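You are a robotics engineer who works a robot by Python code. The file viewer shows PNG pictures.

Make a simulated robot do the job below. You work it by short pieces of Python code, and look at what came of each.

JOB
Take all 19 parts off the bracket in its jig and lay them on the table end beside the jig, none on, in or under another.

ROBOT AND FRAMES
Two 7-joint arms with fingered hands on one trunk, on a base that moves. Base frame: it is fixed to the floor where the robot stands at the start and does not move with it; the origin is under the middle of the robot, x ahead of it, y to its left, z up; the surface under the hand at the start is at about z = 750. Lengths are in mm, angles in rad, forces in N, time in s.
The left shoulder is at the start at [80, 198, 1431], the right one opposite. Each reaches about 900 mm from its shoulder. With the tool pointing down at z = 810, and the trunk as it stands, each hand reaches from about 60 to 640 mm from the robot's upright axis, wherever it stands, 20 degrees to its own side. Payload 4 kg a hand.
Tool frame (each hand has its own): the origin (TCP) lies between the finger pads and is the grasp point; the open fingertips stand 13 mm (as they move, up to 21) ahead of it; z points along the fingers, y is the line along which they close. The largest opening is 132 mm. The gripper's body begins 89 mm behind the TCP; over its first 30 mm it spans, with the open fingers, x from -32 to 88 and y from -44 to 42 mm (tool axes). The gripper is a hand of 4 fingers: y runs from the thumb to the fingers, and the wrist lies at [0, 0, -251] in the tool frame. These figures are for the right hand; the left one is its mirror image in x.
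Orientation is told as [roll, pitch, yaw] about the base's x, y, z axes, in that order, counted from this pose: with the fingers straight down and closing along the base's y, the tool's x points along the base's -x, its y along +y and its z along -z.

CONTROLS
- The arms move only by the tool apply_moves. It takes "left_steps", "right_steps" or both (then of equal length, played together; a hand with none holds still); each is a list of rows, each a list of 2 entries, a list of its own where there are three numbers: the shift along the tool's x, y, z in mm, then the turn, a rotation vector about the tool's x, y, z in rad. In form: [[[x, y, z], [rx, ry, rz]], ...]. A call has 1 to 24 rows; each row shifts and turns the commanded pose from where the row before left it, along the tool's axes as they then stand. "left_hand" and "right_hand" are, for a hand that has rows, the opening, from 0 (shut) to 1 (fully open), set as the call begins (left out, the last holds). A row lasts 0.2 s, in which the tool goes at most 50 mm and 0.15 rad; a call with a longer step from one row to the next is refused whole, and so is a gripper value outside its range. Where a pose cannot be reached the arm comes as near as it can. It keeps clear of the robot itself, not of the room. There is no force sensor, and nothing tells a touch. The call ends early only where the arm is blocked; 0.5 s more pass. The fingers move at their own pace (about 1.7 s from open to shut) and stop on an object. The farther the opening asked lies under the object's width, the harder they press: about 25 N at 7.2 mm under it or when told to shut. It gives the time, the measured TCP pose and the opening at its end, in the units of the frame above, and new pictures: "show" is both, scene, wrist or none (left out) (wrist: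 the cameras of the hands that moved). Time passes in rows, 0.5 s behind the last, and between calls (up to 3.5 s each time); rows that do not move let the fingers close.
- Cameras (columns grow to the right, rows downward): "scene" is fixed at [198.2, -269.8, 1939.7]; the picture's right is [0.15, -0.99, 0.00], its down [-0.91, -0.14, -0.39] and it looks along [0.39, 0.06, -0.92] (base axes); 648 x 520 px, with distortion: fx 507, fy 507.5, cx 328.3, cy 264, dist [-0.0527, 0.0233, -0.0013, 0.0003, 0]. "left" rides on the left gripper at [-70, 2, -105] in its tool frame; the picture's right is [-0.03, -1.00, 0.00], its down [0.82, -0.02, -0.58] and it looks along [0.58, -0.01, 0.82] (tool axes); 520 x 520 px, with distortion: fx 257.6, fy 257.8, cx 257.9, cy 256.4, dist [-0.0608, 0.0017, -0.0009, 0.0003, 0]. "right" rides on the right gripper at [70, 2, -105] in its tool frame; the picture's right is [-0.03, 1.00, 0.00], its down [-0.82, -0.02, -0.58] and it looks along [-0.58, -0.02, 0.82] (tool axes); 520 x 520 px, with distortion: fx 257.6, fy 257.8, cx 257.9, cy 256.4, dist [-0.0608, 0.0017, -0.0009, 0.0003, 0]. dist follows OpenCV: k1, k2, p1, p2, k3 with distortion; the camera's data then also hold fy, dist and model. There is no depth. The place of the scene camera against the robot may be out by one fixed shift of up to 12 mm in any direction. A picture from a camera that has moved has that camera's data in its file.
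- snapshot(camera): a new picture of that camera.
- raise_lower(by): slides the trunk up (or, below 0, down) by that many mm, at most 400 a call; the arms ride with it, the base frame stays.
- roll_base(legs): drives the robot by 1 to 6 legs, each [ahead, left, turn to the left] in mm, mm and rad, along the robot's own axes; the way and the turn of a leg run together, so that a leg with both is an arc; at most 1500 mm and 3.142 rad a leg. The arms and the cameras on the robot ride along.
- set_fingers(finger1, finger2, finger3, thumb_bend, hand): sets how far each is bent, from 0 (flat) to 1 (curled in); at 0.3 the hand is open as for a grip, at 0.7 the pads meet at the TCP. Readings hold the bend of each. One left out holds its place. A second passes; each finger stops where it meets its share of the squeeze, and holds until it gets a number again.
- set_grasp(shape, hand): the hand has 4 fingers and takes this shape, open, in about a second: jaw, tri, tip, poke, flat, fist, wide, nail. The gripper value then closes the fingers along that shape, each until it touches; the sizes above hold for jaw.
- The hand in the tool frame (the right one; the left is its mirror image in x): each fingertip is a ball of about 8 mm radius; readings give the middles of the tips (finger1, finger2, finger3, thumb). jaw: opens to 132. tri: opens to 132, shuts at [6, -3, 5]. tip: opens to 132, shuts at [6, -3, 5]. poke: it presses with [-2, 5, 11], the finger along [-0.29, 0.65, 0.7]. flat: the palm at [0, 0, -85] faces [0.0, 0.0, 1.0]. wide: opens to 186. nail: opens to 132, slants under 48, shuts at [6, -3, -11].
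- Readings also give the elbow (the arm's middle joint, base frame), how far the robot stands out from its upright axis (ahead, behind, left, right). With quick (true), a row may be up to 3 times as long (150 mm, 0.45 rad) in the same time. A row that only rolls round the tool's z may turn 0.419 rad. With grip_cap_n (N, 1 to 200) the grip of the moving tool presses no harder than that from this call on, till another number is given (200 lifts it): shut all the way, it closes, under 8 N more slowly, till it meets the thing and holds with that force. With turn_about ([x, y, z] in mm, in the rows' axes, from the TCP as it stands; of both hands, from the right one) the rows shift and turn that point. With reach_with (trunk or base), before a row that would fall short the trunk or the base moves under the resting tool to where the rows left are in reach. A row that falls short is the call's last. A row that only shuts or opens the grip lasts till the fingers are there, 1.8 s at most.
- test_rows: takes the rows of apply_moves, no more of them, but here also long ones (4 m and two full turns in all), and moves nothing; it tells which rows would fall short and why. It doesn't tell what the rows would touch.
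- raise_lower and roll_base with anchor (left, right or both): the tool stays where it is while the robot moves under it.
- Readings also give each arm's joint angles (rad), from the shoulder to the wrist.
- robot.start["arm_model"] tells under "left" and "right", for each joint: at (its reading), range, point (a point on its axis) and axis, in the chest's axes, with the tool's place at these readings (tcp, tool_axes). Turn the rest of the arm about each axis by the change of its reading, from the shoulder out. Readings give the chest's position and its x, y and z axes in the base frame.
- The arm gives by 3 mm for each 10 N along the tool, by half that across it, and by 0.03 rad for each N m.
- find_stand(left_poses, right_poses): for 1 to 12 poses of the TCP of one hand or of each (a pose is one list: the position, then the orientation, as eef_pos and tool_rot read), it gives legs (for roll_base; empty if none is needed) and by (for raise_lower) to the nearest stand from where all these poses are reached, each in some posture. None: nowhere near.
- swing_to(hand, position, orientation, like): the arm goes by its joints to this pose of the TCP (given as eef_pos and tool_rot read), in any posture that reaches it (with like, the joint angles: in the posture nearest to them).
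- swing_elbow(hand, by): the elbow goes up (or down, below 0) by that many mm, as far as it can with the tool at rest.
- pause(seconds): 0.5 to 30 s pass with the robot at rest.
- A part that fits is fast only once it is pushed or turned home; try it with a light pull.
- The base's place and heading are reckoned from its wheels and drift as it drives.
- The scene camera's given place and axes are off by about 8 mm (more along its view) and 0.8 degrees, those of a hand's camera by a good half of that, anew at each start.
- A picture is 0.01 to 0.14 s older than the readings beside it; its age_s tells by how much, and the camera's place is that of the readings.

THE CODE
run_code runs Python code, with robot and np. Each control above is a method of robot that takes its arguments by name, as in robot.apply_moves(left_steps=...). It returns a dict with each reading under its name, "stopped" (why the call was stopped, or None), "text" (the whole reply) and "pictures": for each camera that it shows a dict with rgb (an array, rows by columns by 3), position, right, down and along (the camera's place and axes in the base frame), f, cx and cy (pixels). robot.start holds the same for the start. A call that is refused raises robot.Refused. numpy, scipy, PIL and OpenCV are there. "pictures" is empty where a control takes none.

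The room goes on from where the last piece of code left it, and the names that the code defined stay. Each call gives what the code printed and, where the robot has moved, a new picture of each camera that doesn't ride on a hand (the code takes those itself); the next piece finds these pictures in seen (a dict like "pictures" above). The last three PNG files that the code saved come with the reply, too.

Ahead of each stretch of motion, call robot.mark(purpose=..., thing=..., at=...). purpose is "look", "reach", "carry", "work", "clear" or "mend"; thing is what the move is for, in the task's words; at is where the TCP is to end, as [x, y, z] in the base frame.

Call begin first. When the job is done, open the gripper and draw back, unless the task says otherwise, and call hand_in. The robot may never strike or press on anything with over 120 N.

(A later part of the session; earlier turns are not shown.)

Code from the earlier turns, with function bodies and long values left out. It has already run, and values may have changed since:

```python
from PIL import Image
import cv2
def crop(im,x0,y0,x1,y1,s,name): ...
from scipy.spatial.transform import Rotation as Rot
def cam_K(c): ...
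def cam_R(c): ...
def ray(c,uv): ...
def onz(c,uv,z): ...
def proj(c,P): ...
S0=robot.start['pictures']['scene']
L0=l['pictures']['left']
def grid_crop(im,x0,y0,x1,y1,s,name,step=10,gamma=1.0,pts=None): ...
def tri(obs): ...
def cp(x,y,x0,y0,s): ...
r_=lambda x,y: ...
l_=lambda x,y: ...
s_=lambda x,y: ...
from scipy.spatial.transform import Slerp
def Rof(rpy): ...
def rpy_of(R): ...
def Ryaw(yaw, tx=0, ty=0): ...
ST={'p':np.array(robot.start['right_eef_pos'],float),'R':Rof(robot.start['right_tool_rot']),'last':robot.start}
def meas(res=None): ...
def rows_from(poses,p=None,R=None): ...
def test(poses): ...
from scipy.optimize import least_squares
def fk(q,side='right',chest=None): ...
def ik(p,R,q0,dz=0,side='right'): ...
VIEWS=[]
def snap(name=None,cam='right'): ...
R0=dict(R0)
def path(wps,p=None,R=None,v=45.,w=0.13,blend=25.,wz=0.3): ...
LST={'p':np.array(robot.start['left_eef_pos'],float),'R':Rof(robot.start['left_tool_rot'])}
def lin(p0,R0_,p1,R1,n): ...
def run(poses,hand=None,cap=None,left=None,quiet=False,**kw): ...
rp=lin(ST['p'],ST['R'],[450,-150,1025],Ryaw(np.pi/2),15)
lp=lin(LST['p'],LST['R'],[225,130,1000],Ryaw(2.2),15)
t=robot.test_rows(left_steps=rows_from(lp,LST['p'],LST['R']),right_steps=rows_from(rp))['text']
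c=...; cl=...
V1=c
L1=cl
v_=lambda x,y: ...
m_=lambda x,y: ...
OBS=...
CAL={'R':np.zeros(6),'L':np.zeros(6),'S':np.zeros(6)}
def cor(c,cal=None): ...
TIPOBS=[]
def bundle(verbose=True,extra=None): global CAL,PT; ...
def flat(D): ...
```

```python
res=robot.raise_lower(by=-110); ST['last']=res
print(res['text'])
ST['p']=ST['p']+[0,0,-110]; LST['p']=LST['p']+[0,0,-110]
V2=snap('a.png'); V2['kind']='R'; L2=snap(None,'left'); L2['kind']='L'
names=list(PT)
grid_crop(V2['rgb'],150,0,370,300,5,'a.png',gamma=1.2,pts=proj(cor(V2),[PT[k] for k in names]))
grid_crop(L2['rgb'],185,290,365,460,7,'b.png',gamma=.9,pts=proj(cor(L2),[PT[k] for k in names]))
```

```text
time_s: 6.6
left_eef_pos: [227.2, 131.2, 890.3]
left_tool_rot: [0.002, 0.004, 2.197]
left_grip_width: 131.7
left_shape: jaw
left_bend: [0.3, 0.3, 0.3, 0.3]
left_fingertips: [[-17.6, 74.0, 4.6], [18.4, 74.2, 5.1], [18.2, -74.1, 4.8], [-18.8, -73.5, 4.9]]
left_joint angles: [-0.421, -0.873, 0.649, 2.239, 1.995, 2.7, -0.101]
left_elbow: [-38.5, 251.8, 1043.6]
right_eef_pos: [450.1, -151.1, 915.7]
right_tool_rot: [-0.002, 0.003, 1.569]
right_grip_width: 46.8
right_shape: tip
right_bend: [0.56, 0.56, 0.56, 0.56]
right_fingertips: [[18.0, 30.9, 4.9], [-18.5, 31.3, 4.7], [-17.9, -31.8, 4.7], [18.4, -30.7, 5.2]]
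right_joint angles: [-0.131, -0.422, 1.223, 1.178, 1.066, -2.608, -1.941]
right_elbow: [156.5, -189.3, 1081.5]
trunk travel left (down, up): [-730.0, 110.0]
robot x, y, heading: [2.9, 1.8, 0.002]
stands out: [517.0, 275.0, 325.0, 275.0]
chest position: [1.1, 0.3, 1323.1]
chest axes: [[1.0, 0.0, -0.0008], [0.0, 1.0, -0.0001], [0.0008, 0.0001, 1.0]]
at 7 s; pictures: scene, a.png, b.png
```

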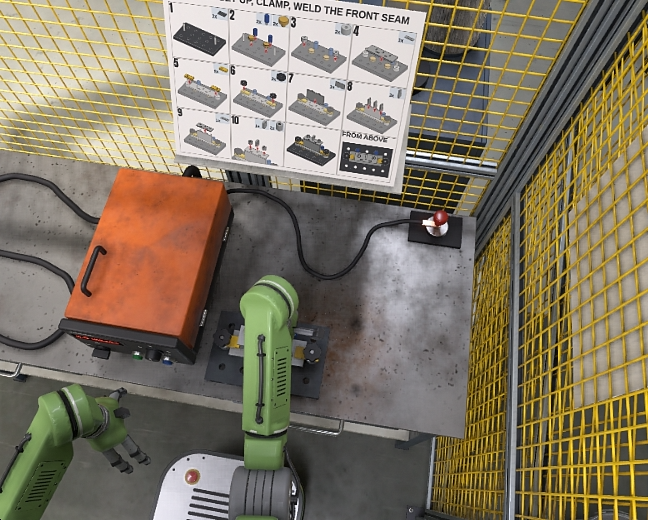

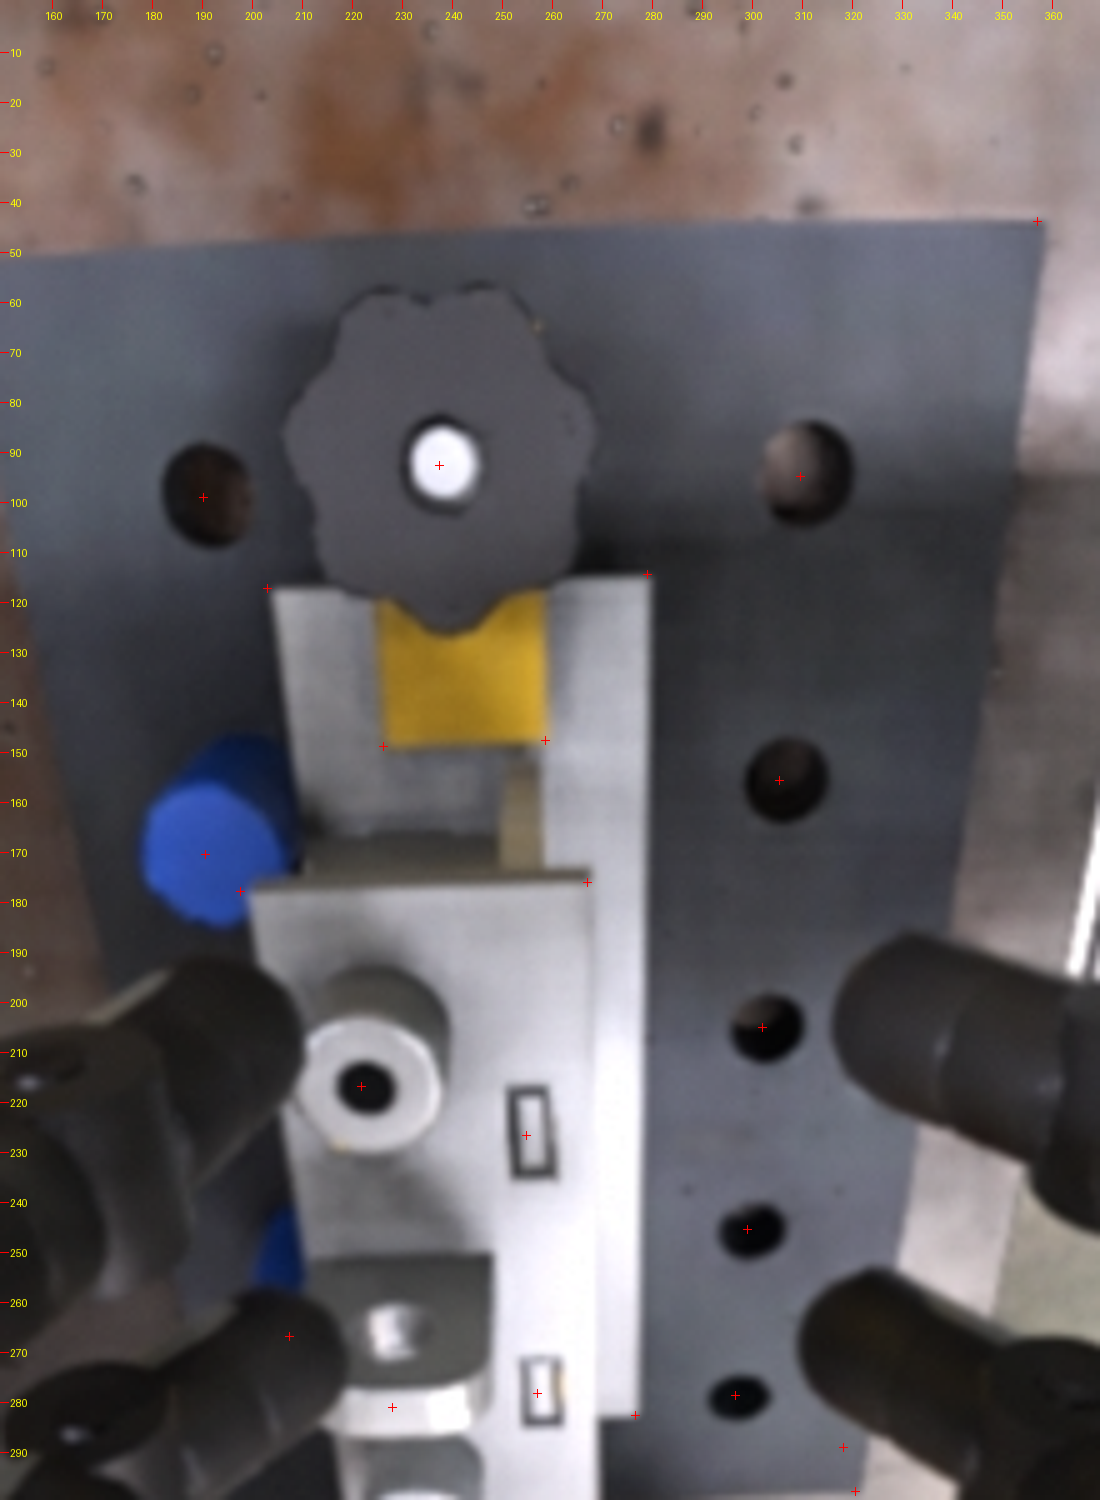

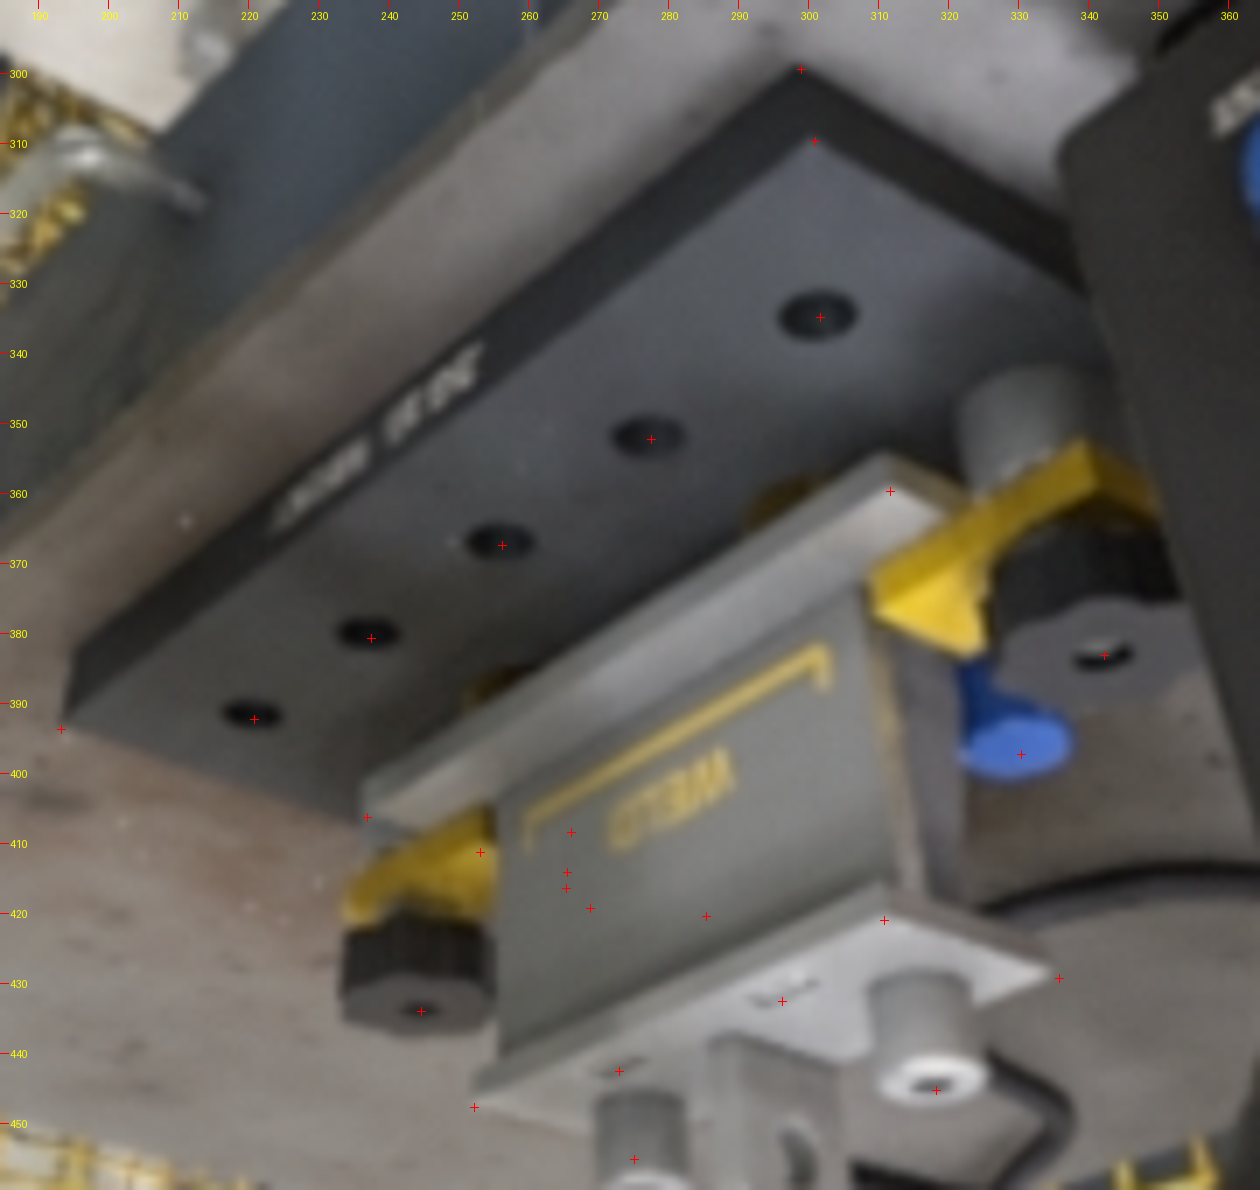

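```python
a_=lambda x,y:cp(x,y,150,0,5); b_=lambda x,y:cp(x,y,185,290,7)
def add(c,f,d):
    for k,xy in d.items(): OBS.setdefault(k,[]).append((c,f(*xy)))
add(V2,a_,dict(h1=(740,1397),h2=(752,1231),h3=(767,1028),h4=(786,780),h5=(807,474),hb5=(208,495),cFR=(1045,220),plFR=(651,575),plBR=(271,589),plFL=(640,1415),studR=(444,463),pinR=(212,855),topBR=(248,893),topFR=(591,882),tabR=(531,1132),tabL=(542,1391),bossR=(367,1088),clampR_b=(385,745),clampR_f=(548,740)))
add(L2,b_,dict(h1=(818,315),h2=(648,436),h3=(500,541),h4=(368,634),h5=(252,715),cFL=(813,138),cFLb=(803,63),plFL=(888,487),studR=(420,1010),studL=(1103,653),pinL=(1016,748),topFL=(884,917),topBL=(1052,971),bossL=(933,1084),topFR=(470,1100)))
def flat(D):
    zs=np.array([D[k][2] for k in('h1','h2','h3','h4','h5','hb5','cFL','cFR','cBR')])
    return np.r_[(zs-zs.mean())/0.2,(np.linalg.norm(D['h1']-D['h5'])-200)/.5,(np.linalg.norm(D['hb5']-D['h5'])-100)/.5]
bundle(extra=flat)
def tips_w(c):
    p,R=meas(c['res']); return np.array(c['res']['right_fingertips'])@R.T+p
def ball(c,P,r=8,n=24):
    d=P-c['position'];D=np.linalg.norm(d);d/=D;e=np.cross(d,[0.3,0.5,0.8]);e/=np.linalg.norm(e);g=np.cross(d,e)
    th=np.linspace(0,2*np.pi,n,endpoint=False); a=np.arcsin(r/D)
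    return proj(c,c['position']+100*(np.cos(a)*d+np.sin(a)*(np.outer(np.cos(th),e)+np.outer(np.sin(th),g))))
pts=np.vstack([ball(cor(V1),P) for P in tips_w(V1)])
grid_crop(V1['rgb'],140,170,390,310,6,'a.png',gamma=.6,pts=pts)
pts=np.vstack([ball(cor(R0),P) for P in tips_w(R0)])
A=grid_crop(R0['rgb'],50,170,170,310,6,'b.png',gamma=.6,pts=pts);B=grid_crop(R0['rgb'],360,170,480,310,6,'b.png',gamma=.6,pts=pts)
Image.fromarray(np.hstack([np.array(A),np.array(B)])).save('b.png')
```

```text
{'R': array([-1.21,  3.51, -0.02, -4.04,  4.27,  4.03]), 'L': array([-0.74, -0.45,  3.41, -0.56,  4.66, -9.28]), 'S': array([  7.87,  -6.15, -12.1 ,   4.42,   6.64, -10.31])} sd R [1.07 1.87 2.23 2.56 3.06 3.03] rms 0.6027866359746277
h1 [405.9   -3.61 775.  ] [0.61 0.65 2.82] [0.2 0.6 0.1 0.7 0.1 0.4 0.2]
h2 [406.18 -53.48 774.98] [0.61 0.65 2.82] [0.4 0.2 0.9 0.3 0.5 0.4]
h3 [ 406.23 -103.34  774.93] [0.64 0.66 2.82] [0.2 0.1 0.9 0.4 0.3 0.3]
h4 [ 406.36 -153.2   774.97] [0.69 0.69 2.82] [0.7 0.2 0.1 1.  0.4 0.5 0.3]
h5 [ 406.38 -203.09  774.95] [0.78 0.72 2.82] [0.6 0.1 0.2 0.9 0.4 0.5 0.3]
hb5 [ 506.32 -202.83  774.94] [0.88 0.97 2.82] [0.1 0.8 0.2]
cFL [371.48  30.93 774.83] [0.6  0.61 2.82] [0.3 0.2 0.4 0.8 0.7 0.2]
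cFR [ 371.99 -237.96  774.94] [0.82 0.74 2.82] [0.1 0.5 0.5 1.  0.5]
cBR [ 540.82 -237.05  774.93] [1.1  1.09 2.82] [0.6 0.7 0.9]
cFLb [371.45  31.38 756.99] [0.72 0.7  2.89] [0.2 0.5 0.3]
plFR [ 433.38 -190.5   794.99] [0.78 0.77 2.86] [0.5 0.6 0.1 0.6 0.1]
plBR [ 494.01 -190.22  793.83] [1.44 1.12 7.16] [0.2 0.9 0.1]
plFL [432.59 -16.08 795.5 ] [0.67 0.68 2.82] [0.5 0.4 0.8 0.1 0.3 0.2]
studR [ 463.28 -207.86  826.55] [0.85 0.84 2.88] [0.1 0.1 0.8 0.4 0.3 0.1]
studL [462.39   1.75 826.7 ] [0.83 0.8  2.83] [0.1 0.7 0.2 0.1]
pinR [ 505.99 -153.23  811.64] [0.91 0.97 3.12] [0.2 0.2 0.9 0.4]
pinL [506.08 -53.42 810.39] [0.88 0.96 2.91] [0.3 0.8 0.3 0.5]
topBR [ 489.04 -163.24  862.55] [0.87 0.92 2.99] [0.1 0.5 1.  0.5]
topFR [ 445.51 -162.56  860.44] [0.76 0.79 2.82] [0.3 0.8 0.4 0.2 0.6]
topFL [444.77 -43.53 861.15] [0.81 0.83 2.79] [1.1 0.6 0.4 0.1]
topBL [489.28 -43.01 860.95] [0.92 0.9  2.83] [0.2 1.2 0.3 0.7]
tabR [ 454.34 -126.82  860.79] [0.74 0.84 2.87] [1.7 0.2 1.  0.4 0.2]
tabL [454.04 -79.51 861.54] [0.72 0.84 2.82] [0.2 0.8 0.3 0.2]
bossR [ 474.32 -142.87  877.3 ] [0.79 0.88 2.86] [0.2 0.8 0.2 0.3]
bossL [474.14 -63.08 876.97] [0.8  0.85 2.8 ] [0.1 0.7 0.3 0.4]
lugtop [ 472.86 -103.29  892.38] [0.85 0.94 2.84] [1.  0.6]
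clampR_b [ 476.3  -168.32  807.03] [0.85 0.87 3.1 ] [0.9 0.8 0.3 0. ]
clampR_f [ 450.33 -168.1   805.93] [0.78 0.81 3.03] [0.8 0.3 0.7 0.1]
at 7 s; pictures: a.png, b.png
```

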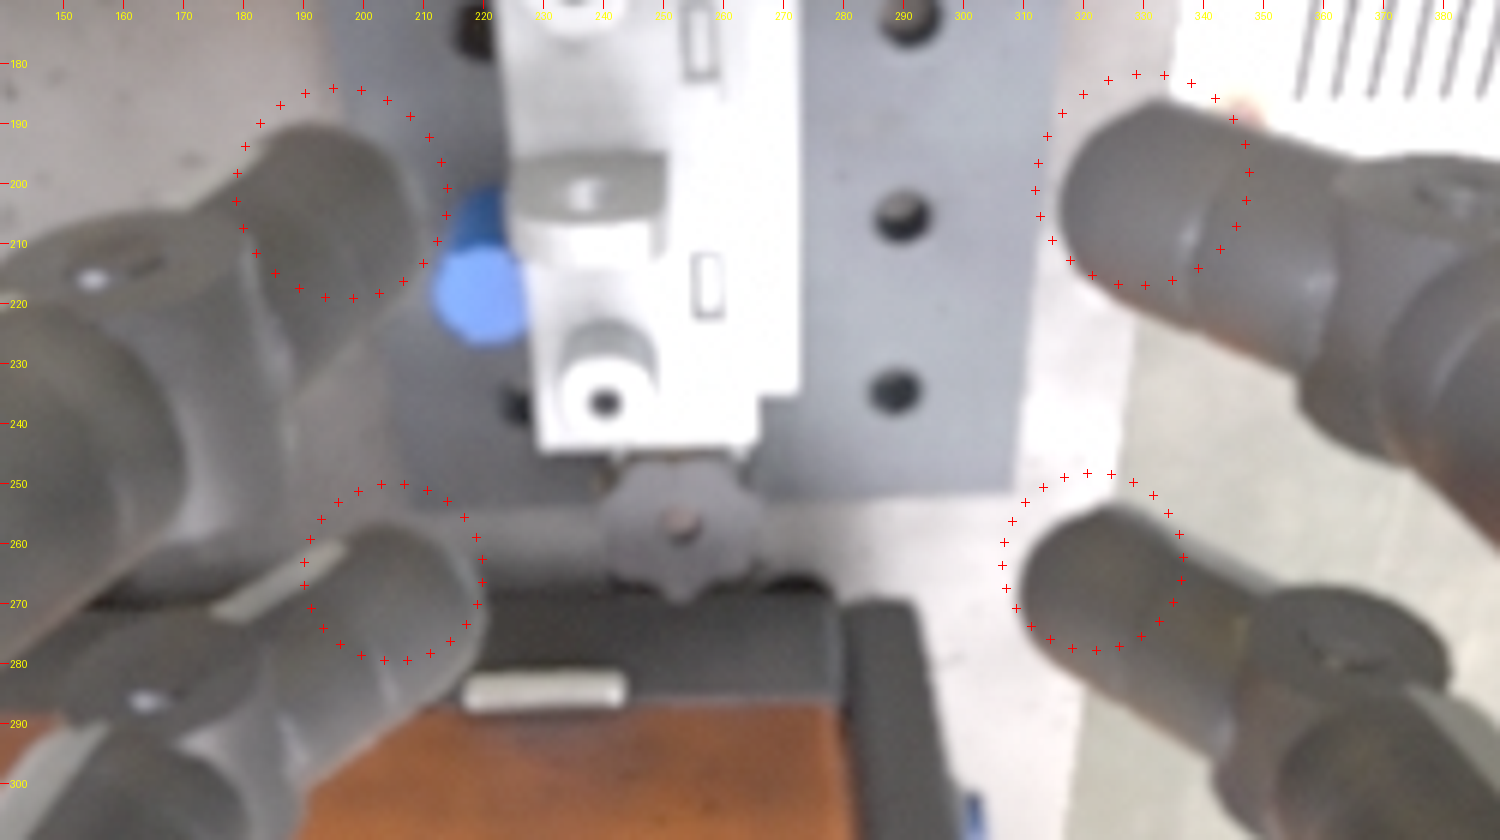

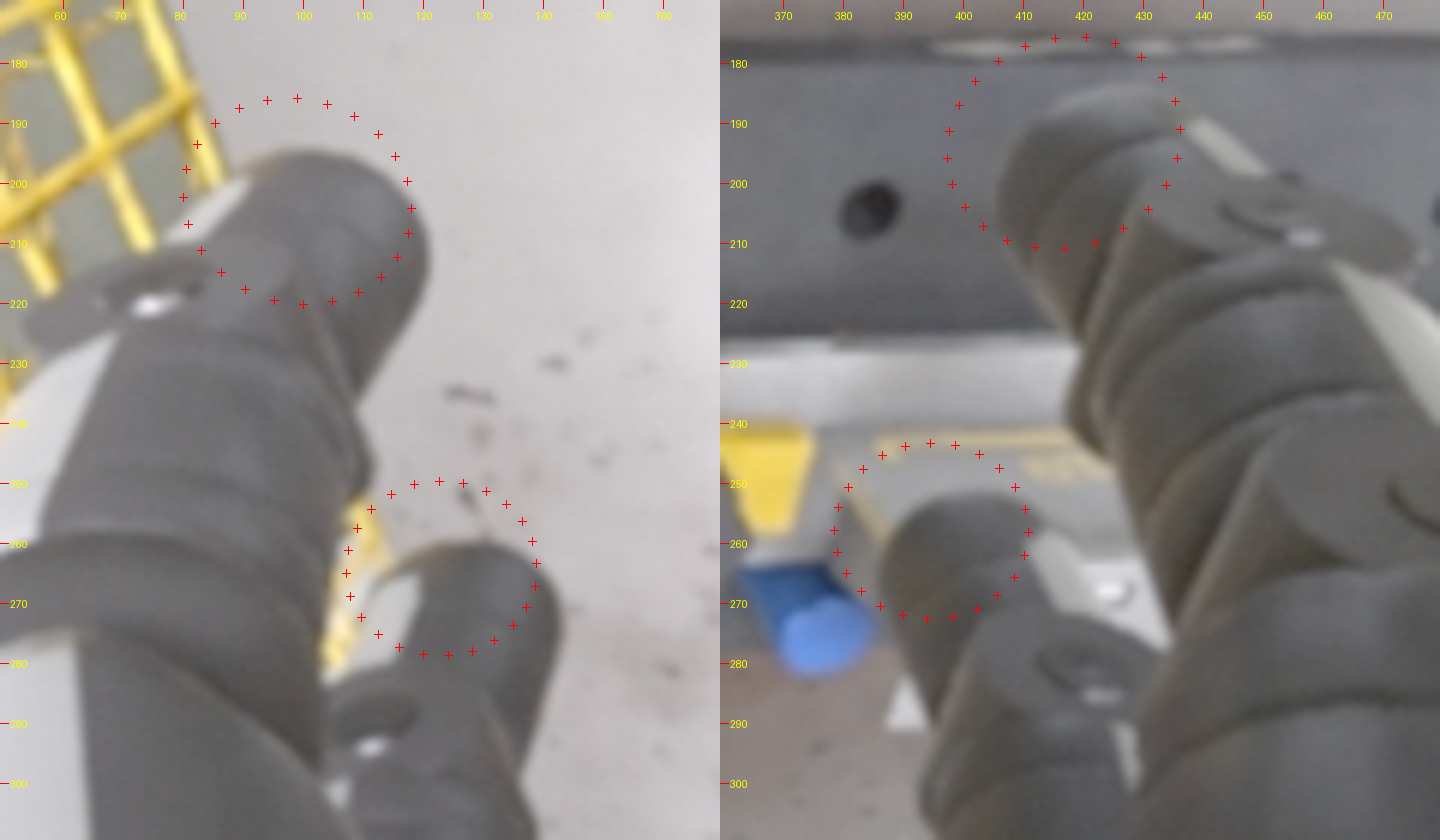

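```python
for v in (R0,V1,V2):
    p,R=meas(v['res']); print(R.T@(v['position']-p), np.round(cam_R(v)@R,4).ravel(), v['position'],p)
np.set_printoptions(precision=4)
for v in (R0,V1,V2): print(cam_R(v)@meas(v['res'])[1])
np.set_printoptions(precision=2)
print(robot.start['pictures']['right']['position'])
for i in range(3): print(robot.snapshot(camera='right')['pictures']['right']['position'])
```

```text
[  67.4     2.84 -104.19] [-0.02  1.    0.   -0.82 -0.02 -0.58 -0.58 -0.02  0.82] [ 251.9 -327.  1103.3] [ 319.3 -329.7  999.1]
[  69.01   -0.44 -104.29] [-0.02  1.    0.   -0.82 -0.02 -0.58 -0.58 -0.01  0.82] [ 450.  -217.8 1128.7] [ 450.1 -149.1 1024.2]
[  67.12   -0.13 -105.  ] [-0.02  1.   -0.   -0.82 -0.02 -0.58 -0.58 -0.01  0.82] [ 449.9 -217.9 1020.9] [ 450.1 -151.1  915.7]
[[-0.0242  0.9997  0.0018]
 [-0.8156 -0.0187 -0.5782]
 [-0.578  -0.0154  0.8159]]
[[-0.024   0.9998  0.0003]
 [-0.8161 -0.0194 -0.5776]
 [-0.5775 -0.0141  0.8163]]
[[-0.0237  0.9997 -0.0019]
 [-0.8163 -0.0204 -0.5772]
 [-0.5771 -0.0122  0.8166]]
[ 251.9 -327.  1103.3]
[ 449.9 -217.9 1020.9]
[ 449.9 -217.9 1020.9]
[ 449.9 -217.9 1020.9]
at 7 s; pictures: none, as the robot has not moved
```

```python
M0=np.array([[-0.0248,0.9997,0.0],[-0.816,-0.0202,-0.5778],[-0.5777,-0.0143,0.8162]]);U,_,Vt=np.linalg.svd(M0);M0=U@Vt
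C0=np.array([70,2,-105.])
def toolcam(p=np.zeros(3),R=np.eye(3),like=None):
    d=dict(like or V2); d['position']=p+R@C0; d['right'],d['down'],d['along']=M0@R.T; d['kind']='R'; return d
def tool_from_cam(c):
    M=cam_R(c);U,_,Vt=np.linalg.svd(M);M=U@Vt
    R=M.T@M0; return np.array(c['position'])-R@C0,R
TC=toolcam()
TIPOBS=[(TC,np.array([18,0,5.]),np.array([263.35,206.8]),np.array([.5,1.2])),(TC,np.array([-18,0,5.]),np.array([264.8,269.3]),np.array([.5,1.2]))]
print(proj(TC,[[18,0,5],[-18,0,5]]),proj(cor(TC),[[18,0,5],[-18,0,5]]))
bundle(extra=flat)
print(proj(cor(TC),[[18,0,5],[-18,0,5]]))
for v in (R0,V1,V2):
    p,R=tool_from_cam(v); print(p,np.round(rpy_of(R),4)*1000,meas(v['res'])[0])
```

```text
[[256.38 211.1 ]
 [258.23 271.58]] [[257.65 202.52]
 [259.37 264.1 ]]
{'R': array([-4.18,  0.81,  2.43, -5.57,  7.55,  5.59]), 'L': array([ -0.39,  -1.89,   5.39,   1.23,   4.48, -11.66]), 'S': array([ 11.22, -10.05, -10.82,   1.36,   4.54, -10.71])} sd R [0.4  0.57 1.59 2.57 2.84 3.11] rms 0.6477281927504431
h1 [406.88  -3.64 770.93] [0.57 0.61 1.6 ] [0.7 0.7 0.1 0.9 0.3 0.6 0.2]
h2 [407.23 -53.64 770.88] [0.55 0.63 1.59] [0.5 0.2 1.1 0.4 0.7 0.4]
h3 [ 407.36 -103.68  770.82] [0.56 0.64 1.59] [0.4 0.1 1.2 0.4 0.6 0.2]
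h4 [ 407.55 -153.71  770.85] [0.61 0.65 1.59] [0.5 0.3 0.1 1.2 0.5 0.4 0.3]
h5 [ 407.65 -203.71  770.83] [0.69 0.65 1.59] [0.4 0.2 0.1 1.2 0.4 0.4 0.2]
hb5 [ 507.72 -203.41  770.84] [0.77 0.91 1.59] [0.  1.1 0.7]
cFL [372.25  31.12 770.77] [0.59 0.59 1.59] [0.3 0.4 0.4 1.  0.8 0.2]
cFR [ 373.09 -238.78  770.8 ] [0.77 0.68 1.59] [0.9 0.6 0.4 1.5 0.5]
cBR [ 542.33 -237.7   770.82] [1.01 1.02 1.6 ] [0.8 0.7 1. ]
cFLb [372.09  31.64 753.18] [0.71 0.67 1.67] [0.5 0.7 0.2]
plFR [ 434.75 -191.15  790.86] [0.67 0.71 1.72] [1.2 0.7 0.1 1.  0.9]
plBR [ 495.53 -190.8   789.7 ] [1.34 1.07 6.72] [0.2 1.  0.8]
plFL [433.76 -16.11 791.37] [0.6  0.66 1.62] [0.7 0.4 1.1 0.2 0.5 0.1]
studR [ 464.93 -208.56  822.24] [0.67 0.76 1.68] [0.6 0.1 1.1 0.5 0.8 0.3]
studL [463.81   1.78 822.57] [0.73 0.78 1.64] [0.1 0.8 0.4 0.2]
pinR [ 507.51 -153.83  807.81] [0.77 0.9  2.09] [0.5 0.2 1.2 0.6]
pinL [507.64 -53.49 806.11] [0.75 0.91 1.71] [0.3 1.1 0.4 0.4]
topBR [ 490.85 -163.83  858.44] [0.63 0.84 1.85] [0.4 0.5 1.2 0.8]
topFR [ 447.19 -163.18  856.45] [0.55 0.71 1.61] [0.3 1.1 0.4 1.  0.5]
topFL [446.31 -43.76 857.18] [0.67 0.8  1.59] [1.  0.8 0.4 0.2]
topBL [490.98 -43.18 856.86] [0.77 0.86 1.62] [0.2 1.5 0.3 0.6]
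tabR [ 456.02 -127.29  856.72] [0.52 0.79 1.71] [2.1 0.2 1.1 0.3 0.7]
tabL [455.67 -79.83 857.52] [0.52 0.79 1.62] [0.2 1.1 0.3 0.7]
bossR [ 476.14 -143.43  873.28] [0.54 0.81 1.66] [0.2 0.9 0.3 1. ]
bossL [475.86 -63.37 872.98] [0.61 0.81 1.6 ] [0.1 0.9 0.4 0.2]
lugtop [ 474.69 -103.76  888.41] [0.63 0.88 1.66] [1.2 0.8]
clampR_b [ 477.84 -168.87  802.86] [0.7  0.81 2.02] [1.1 0.9 0.3 0.9]
clampR_f [ 451.8  -168.63  801.54] [0.64 0.75 1.9 ] [1.  0.4 0.7 0.8]
[[263.3  206.9 ]
 [264.16 268.86]]
[ 321.95 -329.    998.33] [ 0.2 -0.5 -0.4] [ 319.3 -329.7  999.1]
[ 452.52 -148.14 1023.48] [  -4.3    3.3 1569.8] [ 450.1 -149.1 1024.2]
[ 451.97 -148.29  915.64] [  -0.2    3.7 1570.1] [ 450.1 -151.1  915.7]
at 7 s; pictures: none, as the robot has not moved
```

```python
ZT=753.
def topview(c,x0,x1,y0,y1,z,s=2.5,name=None,gamma=.8,step=50,boxes=None):
    from PIL import ImageDraw
    xs=np.arange(x1,x0,-1/s); ys=np.arange(y1,y0,-1/s)
    Y,X=np.meshgrid(ys,xs); uv=proj(c,np.c_[X.ravel(),Y.ravel(),np.full(X.size,z)]).reshape(*X.shape,2).astype(np.float32)
    a=cv2.remap(c['rgb'],uv[...,0],uv[...,1],cv2.INTER_CUBIC); a=(255*(a/255.)**gamma).astype(np.uint8)
    im=Image.fromarray(a); d=ImageDraw.Draw(im)
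    for x in range(int(np.ceil(x0/step)*step),int(x1),step):
        d.line([0,(x1-x)*s,10,(x1-x)*s],fill=(255,0,0)); d.text((12,(x1-x)*s-5),str(x),fill=(255,255,0))
        for y in range(int(np.ceil(y0/step)*step),int(y1),step): d.ellipse([(y1-y)*s-1,(x1-x)*s-1,(y1-y)*s+1,(x1-x)*s+1],fill=(255,0,0))
    for y in range(int(np.ceil(y0/step)*step),int(y1),step):
        d.line([(y1-y)*s,0,(y1-y)*s,10],fill=(255,0,0)); d.text(((y1-y)*s-10,12),str(y),fill=(255,255,0))
    for n,(x,y,dx,dy) in (boxes or {}).items():
        d.rectangle([(y1-y-dy/2)*s,(x1-x-dx/2)*s,(y1-y+dy/2)*s,(x1-x+dx/2)*s],outline=(0,255,0)); d.text(((y1-y)*s-12,(x1-x)*s-5),n,fill=(0,255,255))
    if name: im.save(name)
    return im
def scene():
    c=dict(robot.snapshot(camera='scene')['pictures']['scene']); c['kind']='S'; return cor(c)
Sc=scene()
topview(Sc,280,900,-620,100,ZT,1.7,'a.png')
print(onz(cor(S0),[[470,218],[465,436],[380,420]],ZT))
print(onz(cor(R0),[[76,161],[200,154],[320,150]],ZT))
```

```text
[[ 908.93 -561.76  753.  ]
 [ 344.68 -582.25  753.  ]
 [ 349.16 -386.51  753.  ]]
[[ 337.76 -576.1   753.  ]
 [ 337.13 -405.69  753.  ]
 [ 336.38 -249.1   753.  ]]
at 7 s; pictures: a.png
```

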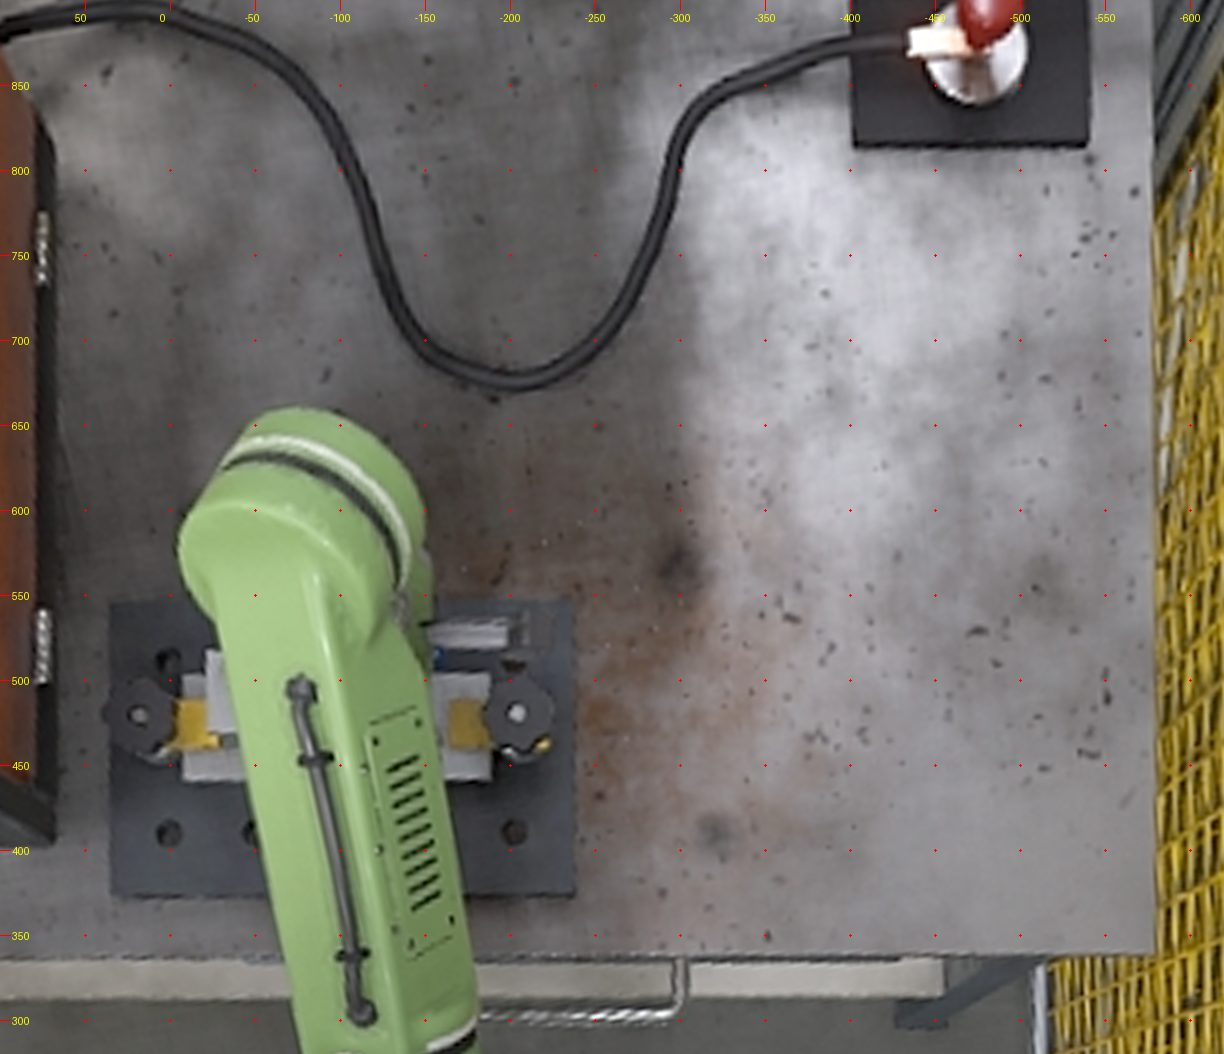

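```python
q1=np.array(ST['last']['right_joint angles'])
def ikpath(poses,q=None,dz=-108):
    q=np.array(ST['last']['right_joint angles']) if q is None else q; worst=0
    for p,R in poses:
        q,e=ik(p,R,q,dz); worst=max(worst,e)
    return q,worst
for P in ([400,-490,775],[520,-490,775],[620,-490,775],[620,-400,775],[620,-300,775]):
    for yaw in (1.57,2.2):
        for b in (0.8,):
            q,e=ikpath(lin(ST['p'],ST['R'],P,Ryaw(yaw,0,b),5)); print(P,yaw,b,q,round(e,1))
print('fence',onz(Sc,[[433,480],[431,515]],0),onz(cor(R0),[[160,55],[168,120]],0))
# welder top edge
print('welder',tri([(cor(V1),(287,347)),(cor(S0),(179.5,334))]))
```

```text
[400, -490, 775] 1.57 0.8 [ 0.33 -0.25  0.5   1.24 -0.34 -1.53 -2.88] 0.0
[400, -490, 775] 2.2 0.8 [ 0.27 -0.04 -0.42  1.72 -0.91 -0.88 -2.97] 103.6
[520, -490, 775] 1.57 0.8 [ 0.25  0.23  0.34  0.83 -0.37 -1.52 -2.75] 0.0
[520, -490, 775] 2.2 0.8 [ 0.23  0.37 -0.42  1.31 -0.85 -0.93 -2.97] 91.9
[620, -490, 775] 1.57 0.8 [ 0.21  0.97 -0.21  0.33 -0.55 -1.26 -2.56] 15.4
[620, -490, 775] 2.2 0.8 [ 0.3   1.18 -0.42  0.06 -1.14 -0.59 -2.82] 71.2
[620, -400, 775] 1.57 0.8 [ 0.04  0.96 -0.21  0.33 -0.47 -1.41 -2.4 ] 7.9
[620, -400, 775] 2.2 0.8 [ 0.09  0.09  0.95  0.06 -0.75 -0.89 -2.97] 19.0
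[620, -300, 775] 1.57 0.8 [-0.14  0.97 -0.21  0.33 -0.36 -1.56 -2.23] 11.2
[620, -300, 775] 2.2 0.8 [-0.1   0.02  0.86  0.39 -0.52 -1.16 -2.97] 0.0
fence [[ 262.37 -667.68    0.  ]
 [ 146.66 -671.07    0.  ]] [[ 174.34 -658.84    0.  ]
 [ 383.7  -672.42    0.  ]]
welder (array([426.64,  58.81, 936.61]), array([2.28, 2.28]))
at 7 s; pictures: none, as the robot has not moved
```

```python
def locate(c,obs,sz=1.0):
    """true tool place in the model frame, from known points seen in view c"""
    def f(d):
        cc=cor(c); cc['position']=cc['position']+d
        return np.r_[np.concatenate([(proj(cc,P)[0]-uv)/.4 for P,uv in obs]),d/np.array([2,2,sz])]
    d=least_squares(f,np.zeros(3)).x
    return tool_from_cam(c)[0]+d
ob=[(PT[k],uv) for k in ('bossR','tabR','tabL','topBR','topFR','studR') for c,uv in OBS[k] if c is V2]
OFF=locate(V2,ob)-ST['p']; print('offset',OFF)
def W(p): return np.array(p,float)-OFF      # model frame -> commanded frame
def here(): return ST['p']+OFF
Y90=Ryaw(np.pi/2)
def tcp_for(P,R,pair): # P: where the middle between the two tip centres is to be
    return np.array(P,float)-R@np.array([18.*pair,0,5])
def snapR(name=None,pts=None,box=(130,110,400,380),s=4,gamma=.9):
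    c=snap(); c['kind']='R'; c['cmd']=(ST['p'].copy(),ST['R'].copy())
    p,R=tool_from_cam(c); print('cam-cmd',p-ST['p'],'eef-cmd',meas()[0]-ST['p'])
    if name: grid_crop(c['rgb'],*box,s,name,gamma=gamma,pts=None if pts is None else proj(cor(c),pts))
    return c
g=tcp_for([PT['bossR'][0],PT['bossR'][1],867],Y90,-1)
robot.mark(purpose='reach',thing='right boss on the bracket',at=[float(v) for v in g])
run(path([(W(g+[0,0,22]),Y90,20),(W(g),Y90,12)]),hand=0.25)
c=snapR('a.png',[PT['bossR'],PT['tabR'],PT['topBR'],PT['topFR'],PT['studR']])
print(ST['last']['right_fingertips'])
cl=snap(None,'left'); grid_crop(cl['rgb'],200,380,360,490,7,'b.png')
```

```text
offset [1.48 1.53 0.45]
t 8.1 p [ 475.4 -162.1  870.5] err [ 0.73  0.86 -1.05] erot [-3. -2. -2.] w 32.7 stop None
cam-cmd [ 0.75 -0.11  0.28] eef-cmd [ 0.73  0.86 -1.05]
[[18.2, 24.2, 4.6], [-17.3, 24.5, 5.3], [-18.6, -24.5, 5.1], [18.1, -24.4, 5.0]]
at 8 s; pictures: scene, a.png, b.png
```

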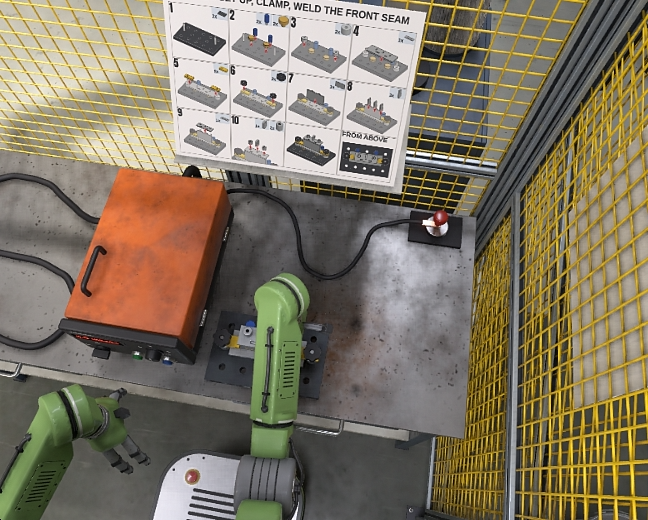

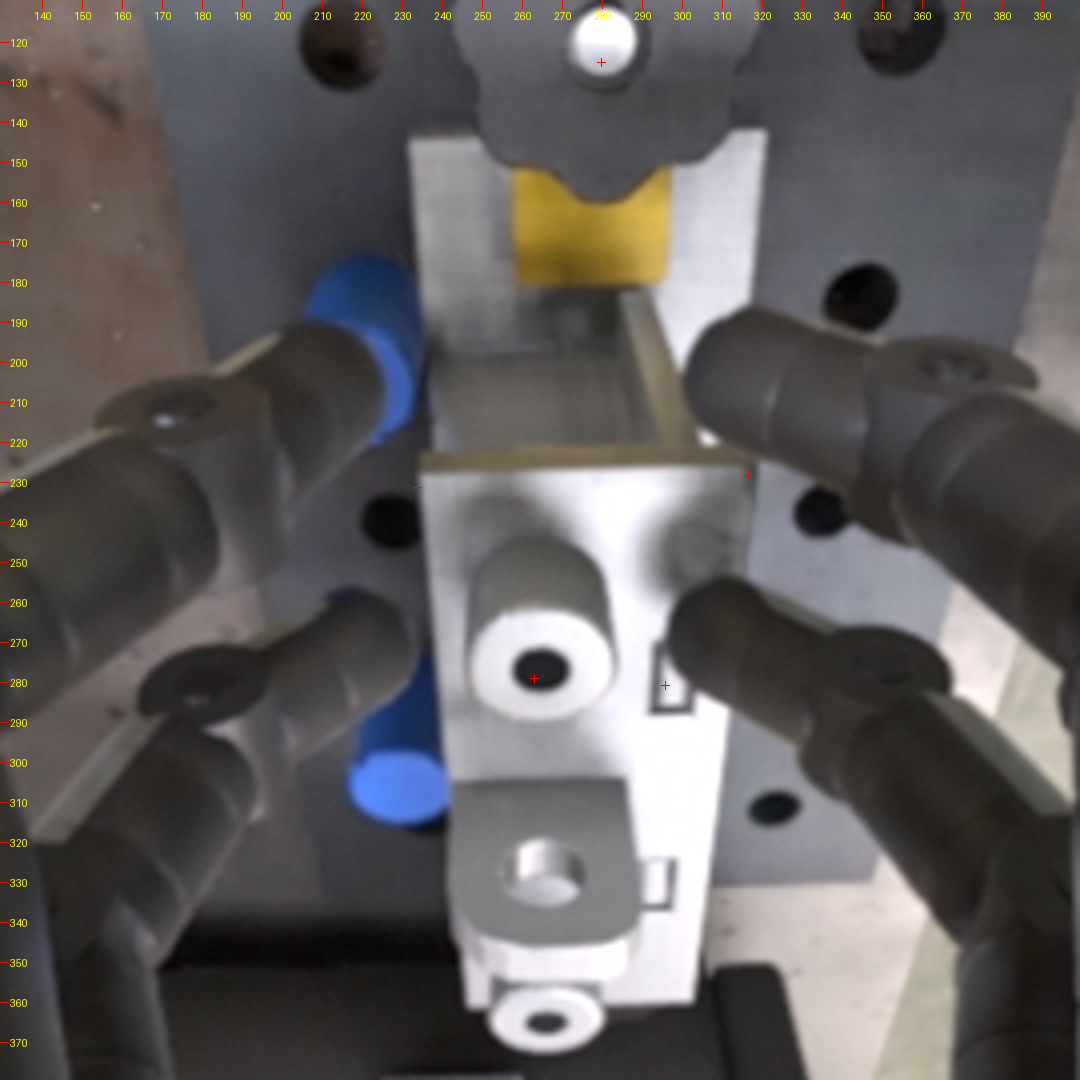

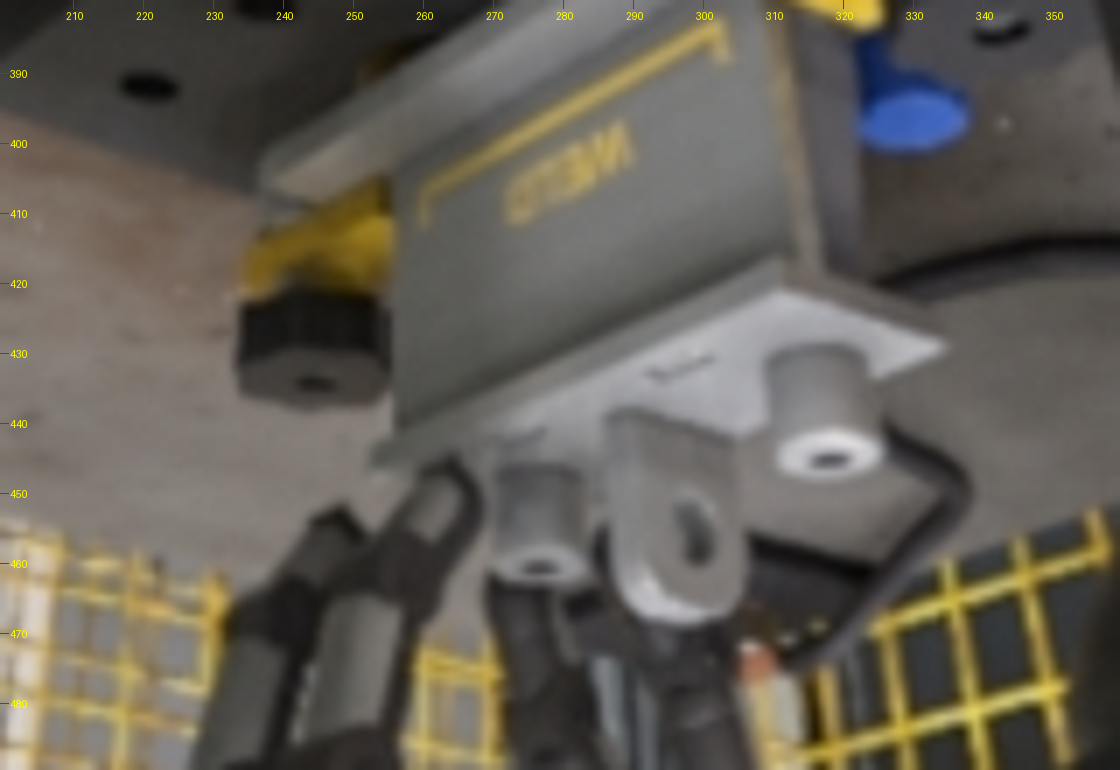

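```python
V3=c
def still(n=1): return [(ST['p'].copy(),ST['R'].copy()) for i in range(n)]
def up(steps): 
    p=ST['p'].copy(); out=[]
    for s in steps: p=p+[0,0,s]; out.append((p,ST['R'].copy()))
    return out
robot.mark(purpose='carry',thing='right boss',at=[608,-333,775])
run(still()+up([3,5,7]),hand=0,cap=15)
print(ST['last']['right_fingertips'])
c=snapR('a.png')
cl=snap(None,'left'); grid_crop(cl['rgb'],200,380,360,490,7,'b.png')
```

```text
t 10.6 p [ 475.3 -162.1  885.3] err [ 0.63  0.86 -1.25] erot [-3. -4. -2.] w 5.0 stop None
[[17.6, 5.8, 4.5], [-16.9, 14.8, 3.5], [-17.3, -15.2, 4.4], [18.1, -4.4, 4.4]]
cam-cmd [ 2.58  2.13 -0.22] eef-cmd [ 0.63  0.86 -1.25]
at 11 s; pictures: scene, a.png, b.png
```

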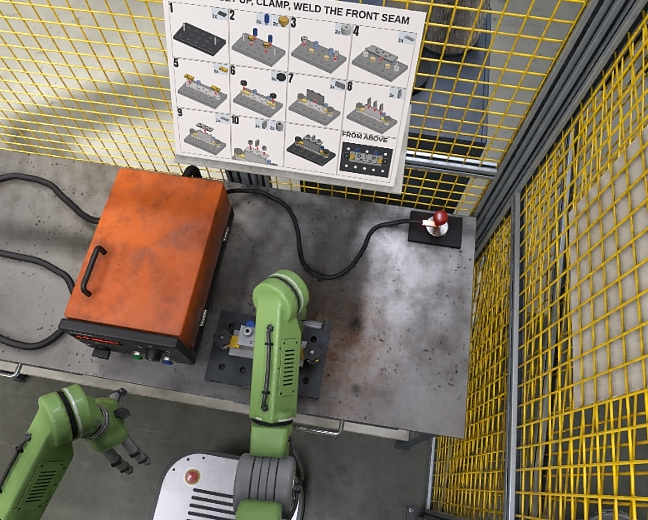

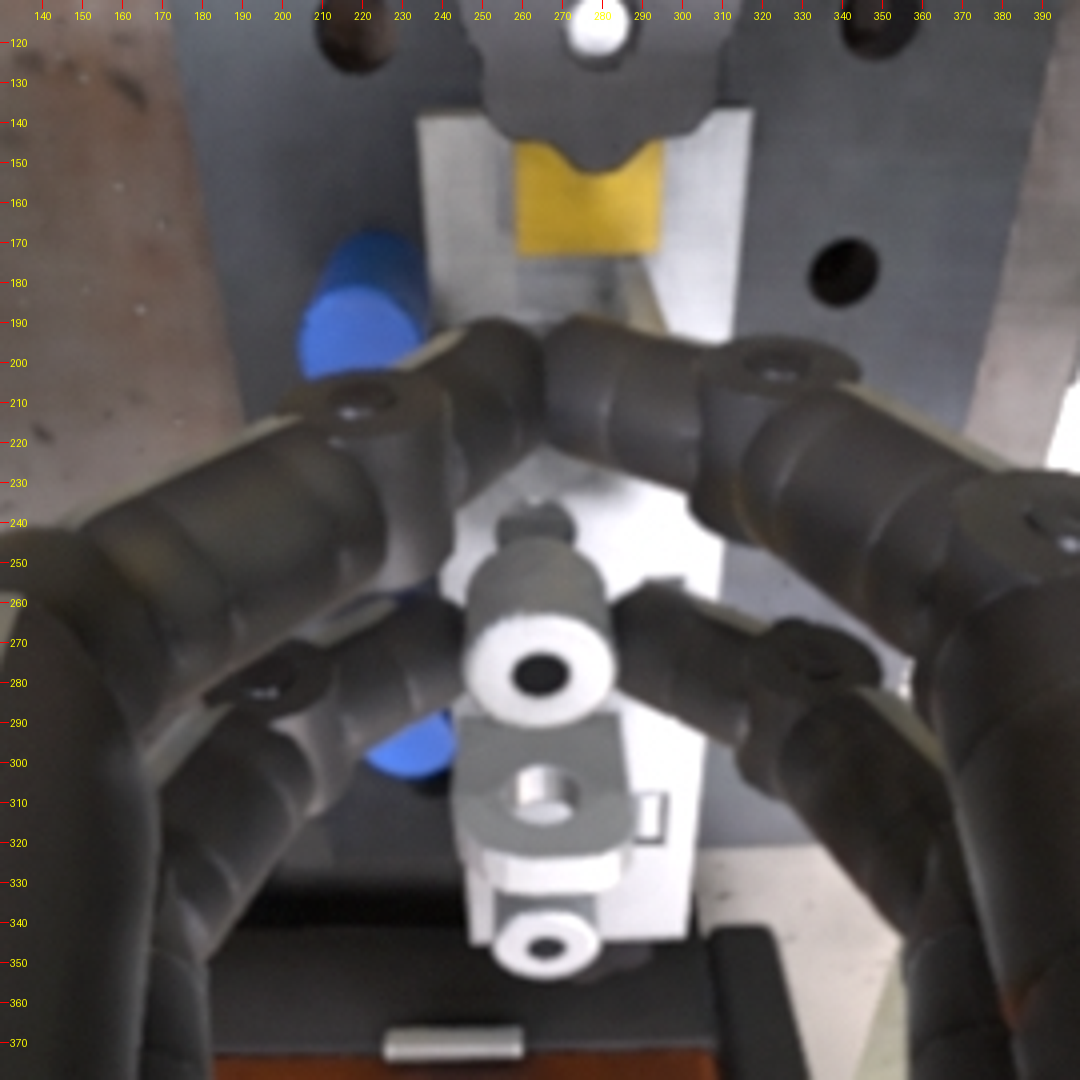

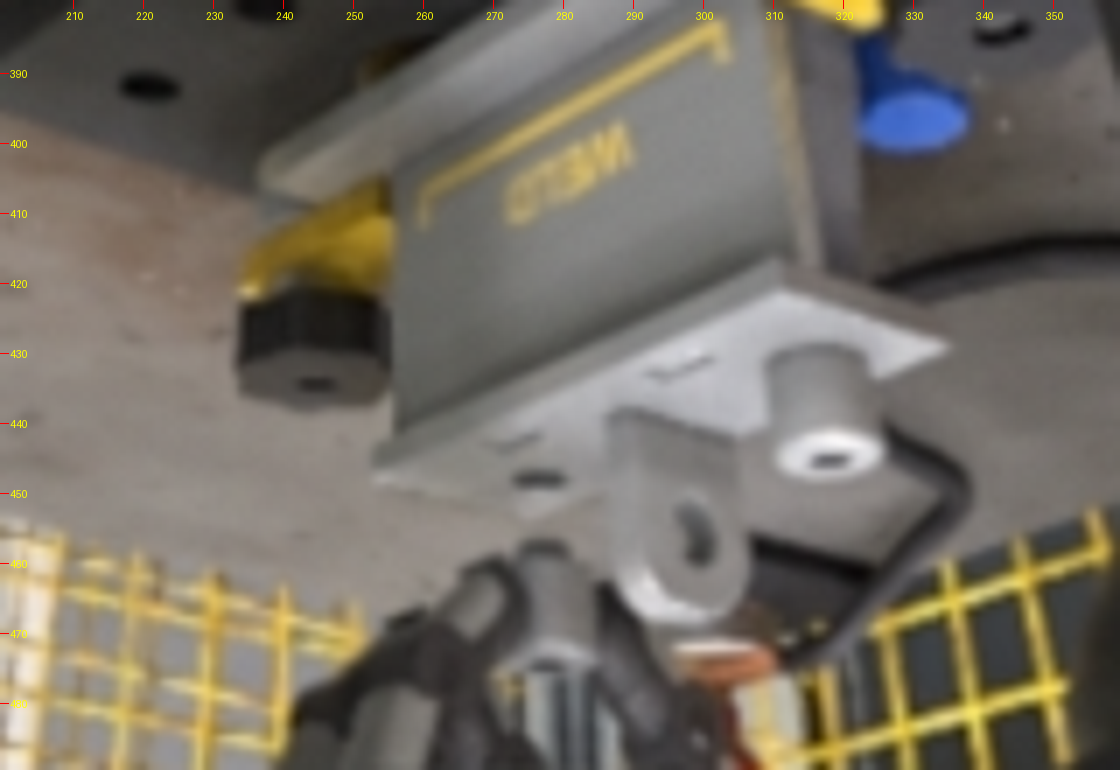

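```python
def flow(wps,v=46.,v0=14.,v1=5.,r=30.,w=0.135,acc=7.,p=None,R=None):
    """wps: (pos in the model frame, R). Rounded corners, soft start, slow arrival. Returns one pose per row."""
    p=ST['p'] if p is None else W(p); R=ST['R'] if R is None else R
    P=np.array([p]+[W(x[0]) for x in wps]); Q=[R]+[x[1] for x in wps]
    L=np.array([max(np.linalg.norm(P[i+1]-P[i]),1e-3) for i in range(len(P)-1)]); S=np.r_[0,np.cumsum(L)]
    sl=Slerp(S,Rot.from_matrix(np.array(Q))); ss=np.linspace(0,S[-1],800)
    f=lambda s:np.array([np.interp(s,S,P[:,k]) for k in range(3)]).T
    X=f(ss)
    for i in range(1,len(P)-1):
        a=min(r,L[i-1]*.5); b=min(r,L[i]*.5); m=(ss>S[i]-a)&(ss<S[i]+b)
        t=((ss[m]-S[i]+a)/(a+b))[:,None]; X[m]=(1-t)**2*f(S[i]-a)+2*t*(1-t)*P[i]+t**2*f(S[i]+b)
    Rs=sl(ss); ds=np.linalg.norm(np.diff(X,axis=0),axis=1); da=(Rs[:-1].inv()*Rs[1:]).magnitude()
    s=np.cumsum(ds); vv=np.minimum(v,np.minimum(np.sqrt(v0**2+2*acc*1.5*s),np.sqrt(v1**2+2*acc*(s[-1]-s))))
    T=np.r_[0,np.cumsum(np.maximum(ds/vv,da/w)+1e-9)]; n=int(np.ceil(T[-1]))
    out=[]
    for t in np.arange(1,n+1)/n*T[-1]:
        out.append((np.array([np.interp(t,T,X[:,k]) for k in range(3)]),sl(min(np.interp(t,T,ss),S[-1])).as_matrix()))
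    return out
def go(poses,hand=None,cap=None,**kw):
    for i in range(0,len(poses),24):
        t=test(poses[i:i+24])
        if not t.startswith('every'): print(t); raise RuntimeError('out of reach')
        res=run(poses[i:i+24],hand if i==0 else None,cap if i==0 else None,**kw)
        if res['stopped']: raise RuntimeError('stopped')
    return res
d=np.array([608,-333,772.6])
ps=flow([(here()+[25,-35,6],Y90),(d+[0,0,45],Y90),(d,Y90)],v1=3); print(len(ps))
go(ps)
c=snapR('a.png'); print(ST['last']['right_fingertips'],ST['last']['chest position'])
```

```text
10
t 13.5 p [ 605.8 -334.2  772.9] err [-0.72  0.33  0.75] erot [-3. -2. -2.] w 5.0 stop None
cam-cmd [ 1.88  0.07 -0.04] eef-cmd [-0.72  0.33  0.75]
[[17.6, 5.8, 4.5], [-16.9, 14.8, 3.5], [-17.3, -15.2, 4.4], [18.1, -4.4, 4.4]] [2.5, 0.8, 1323.6]
at 14 s; pictures: scene, a.png
```

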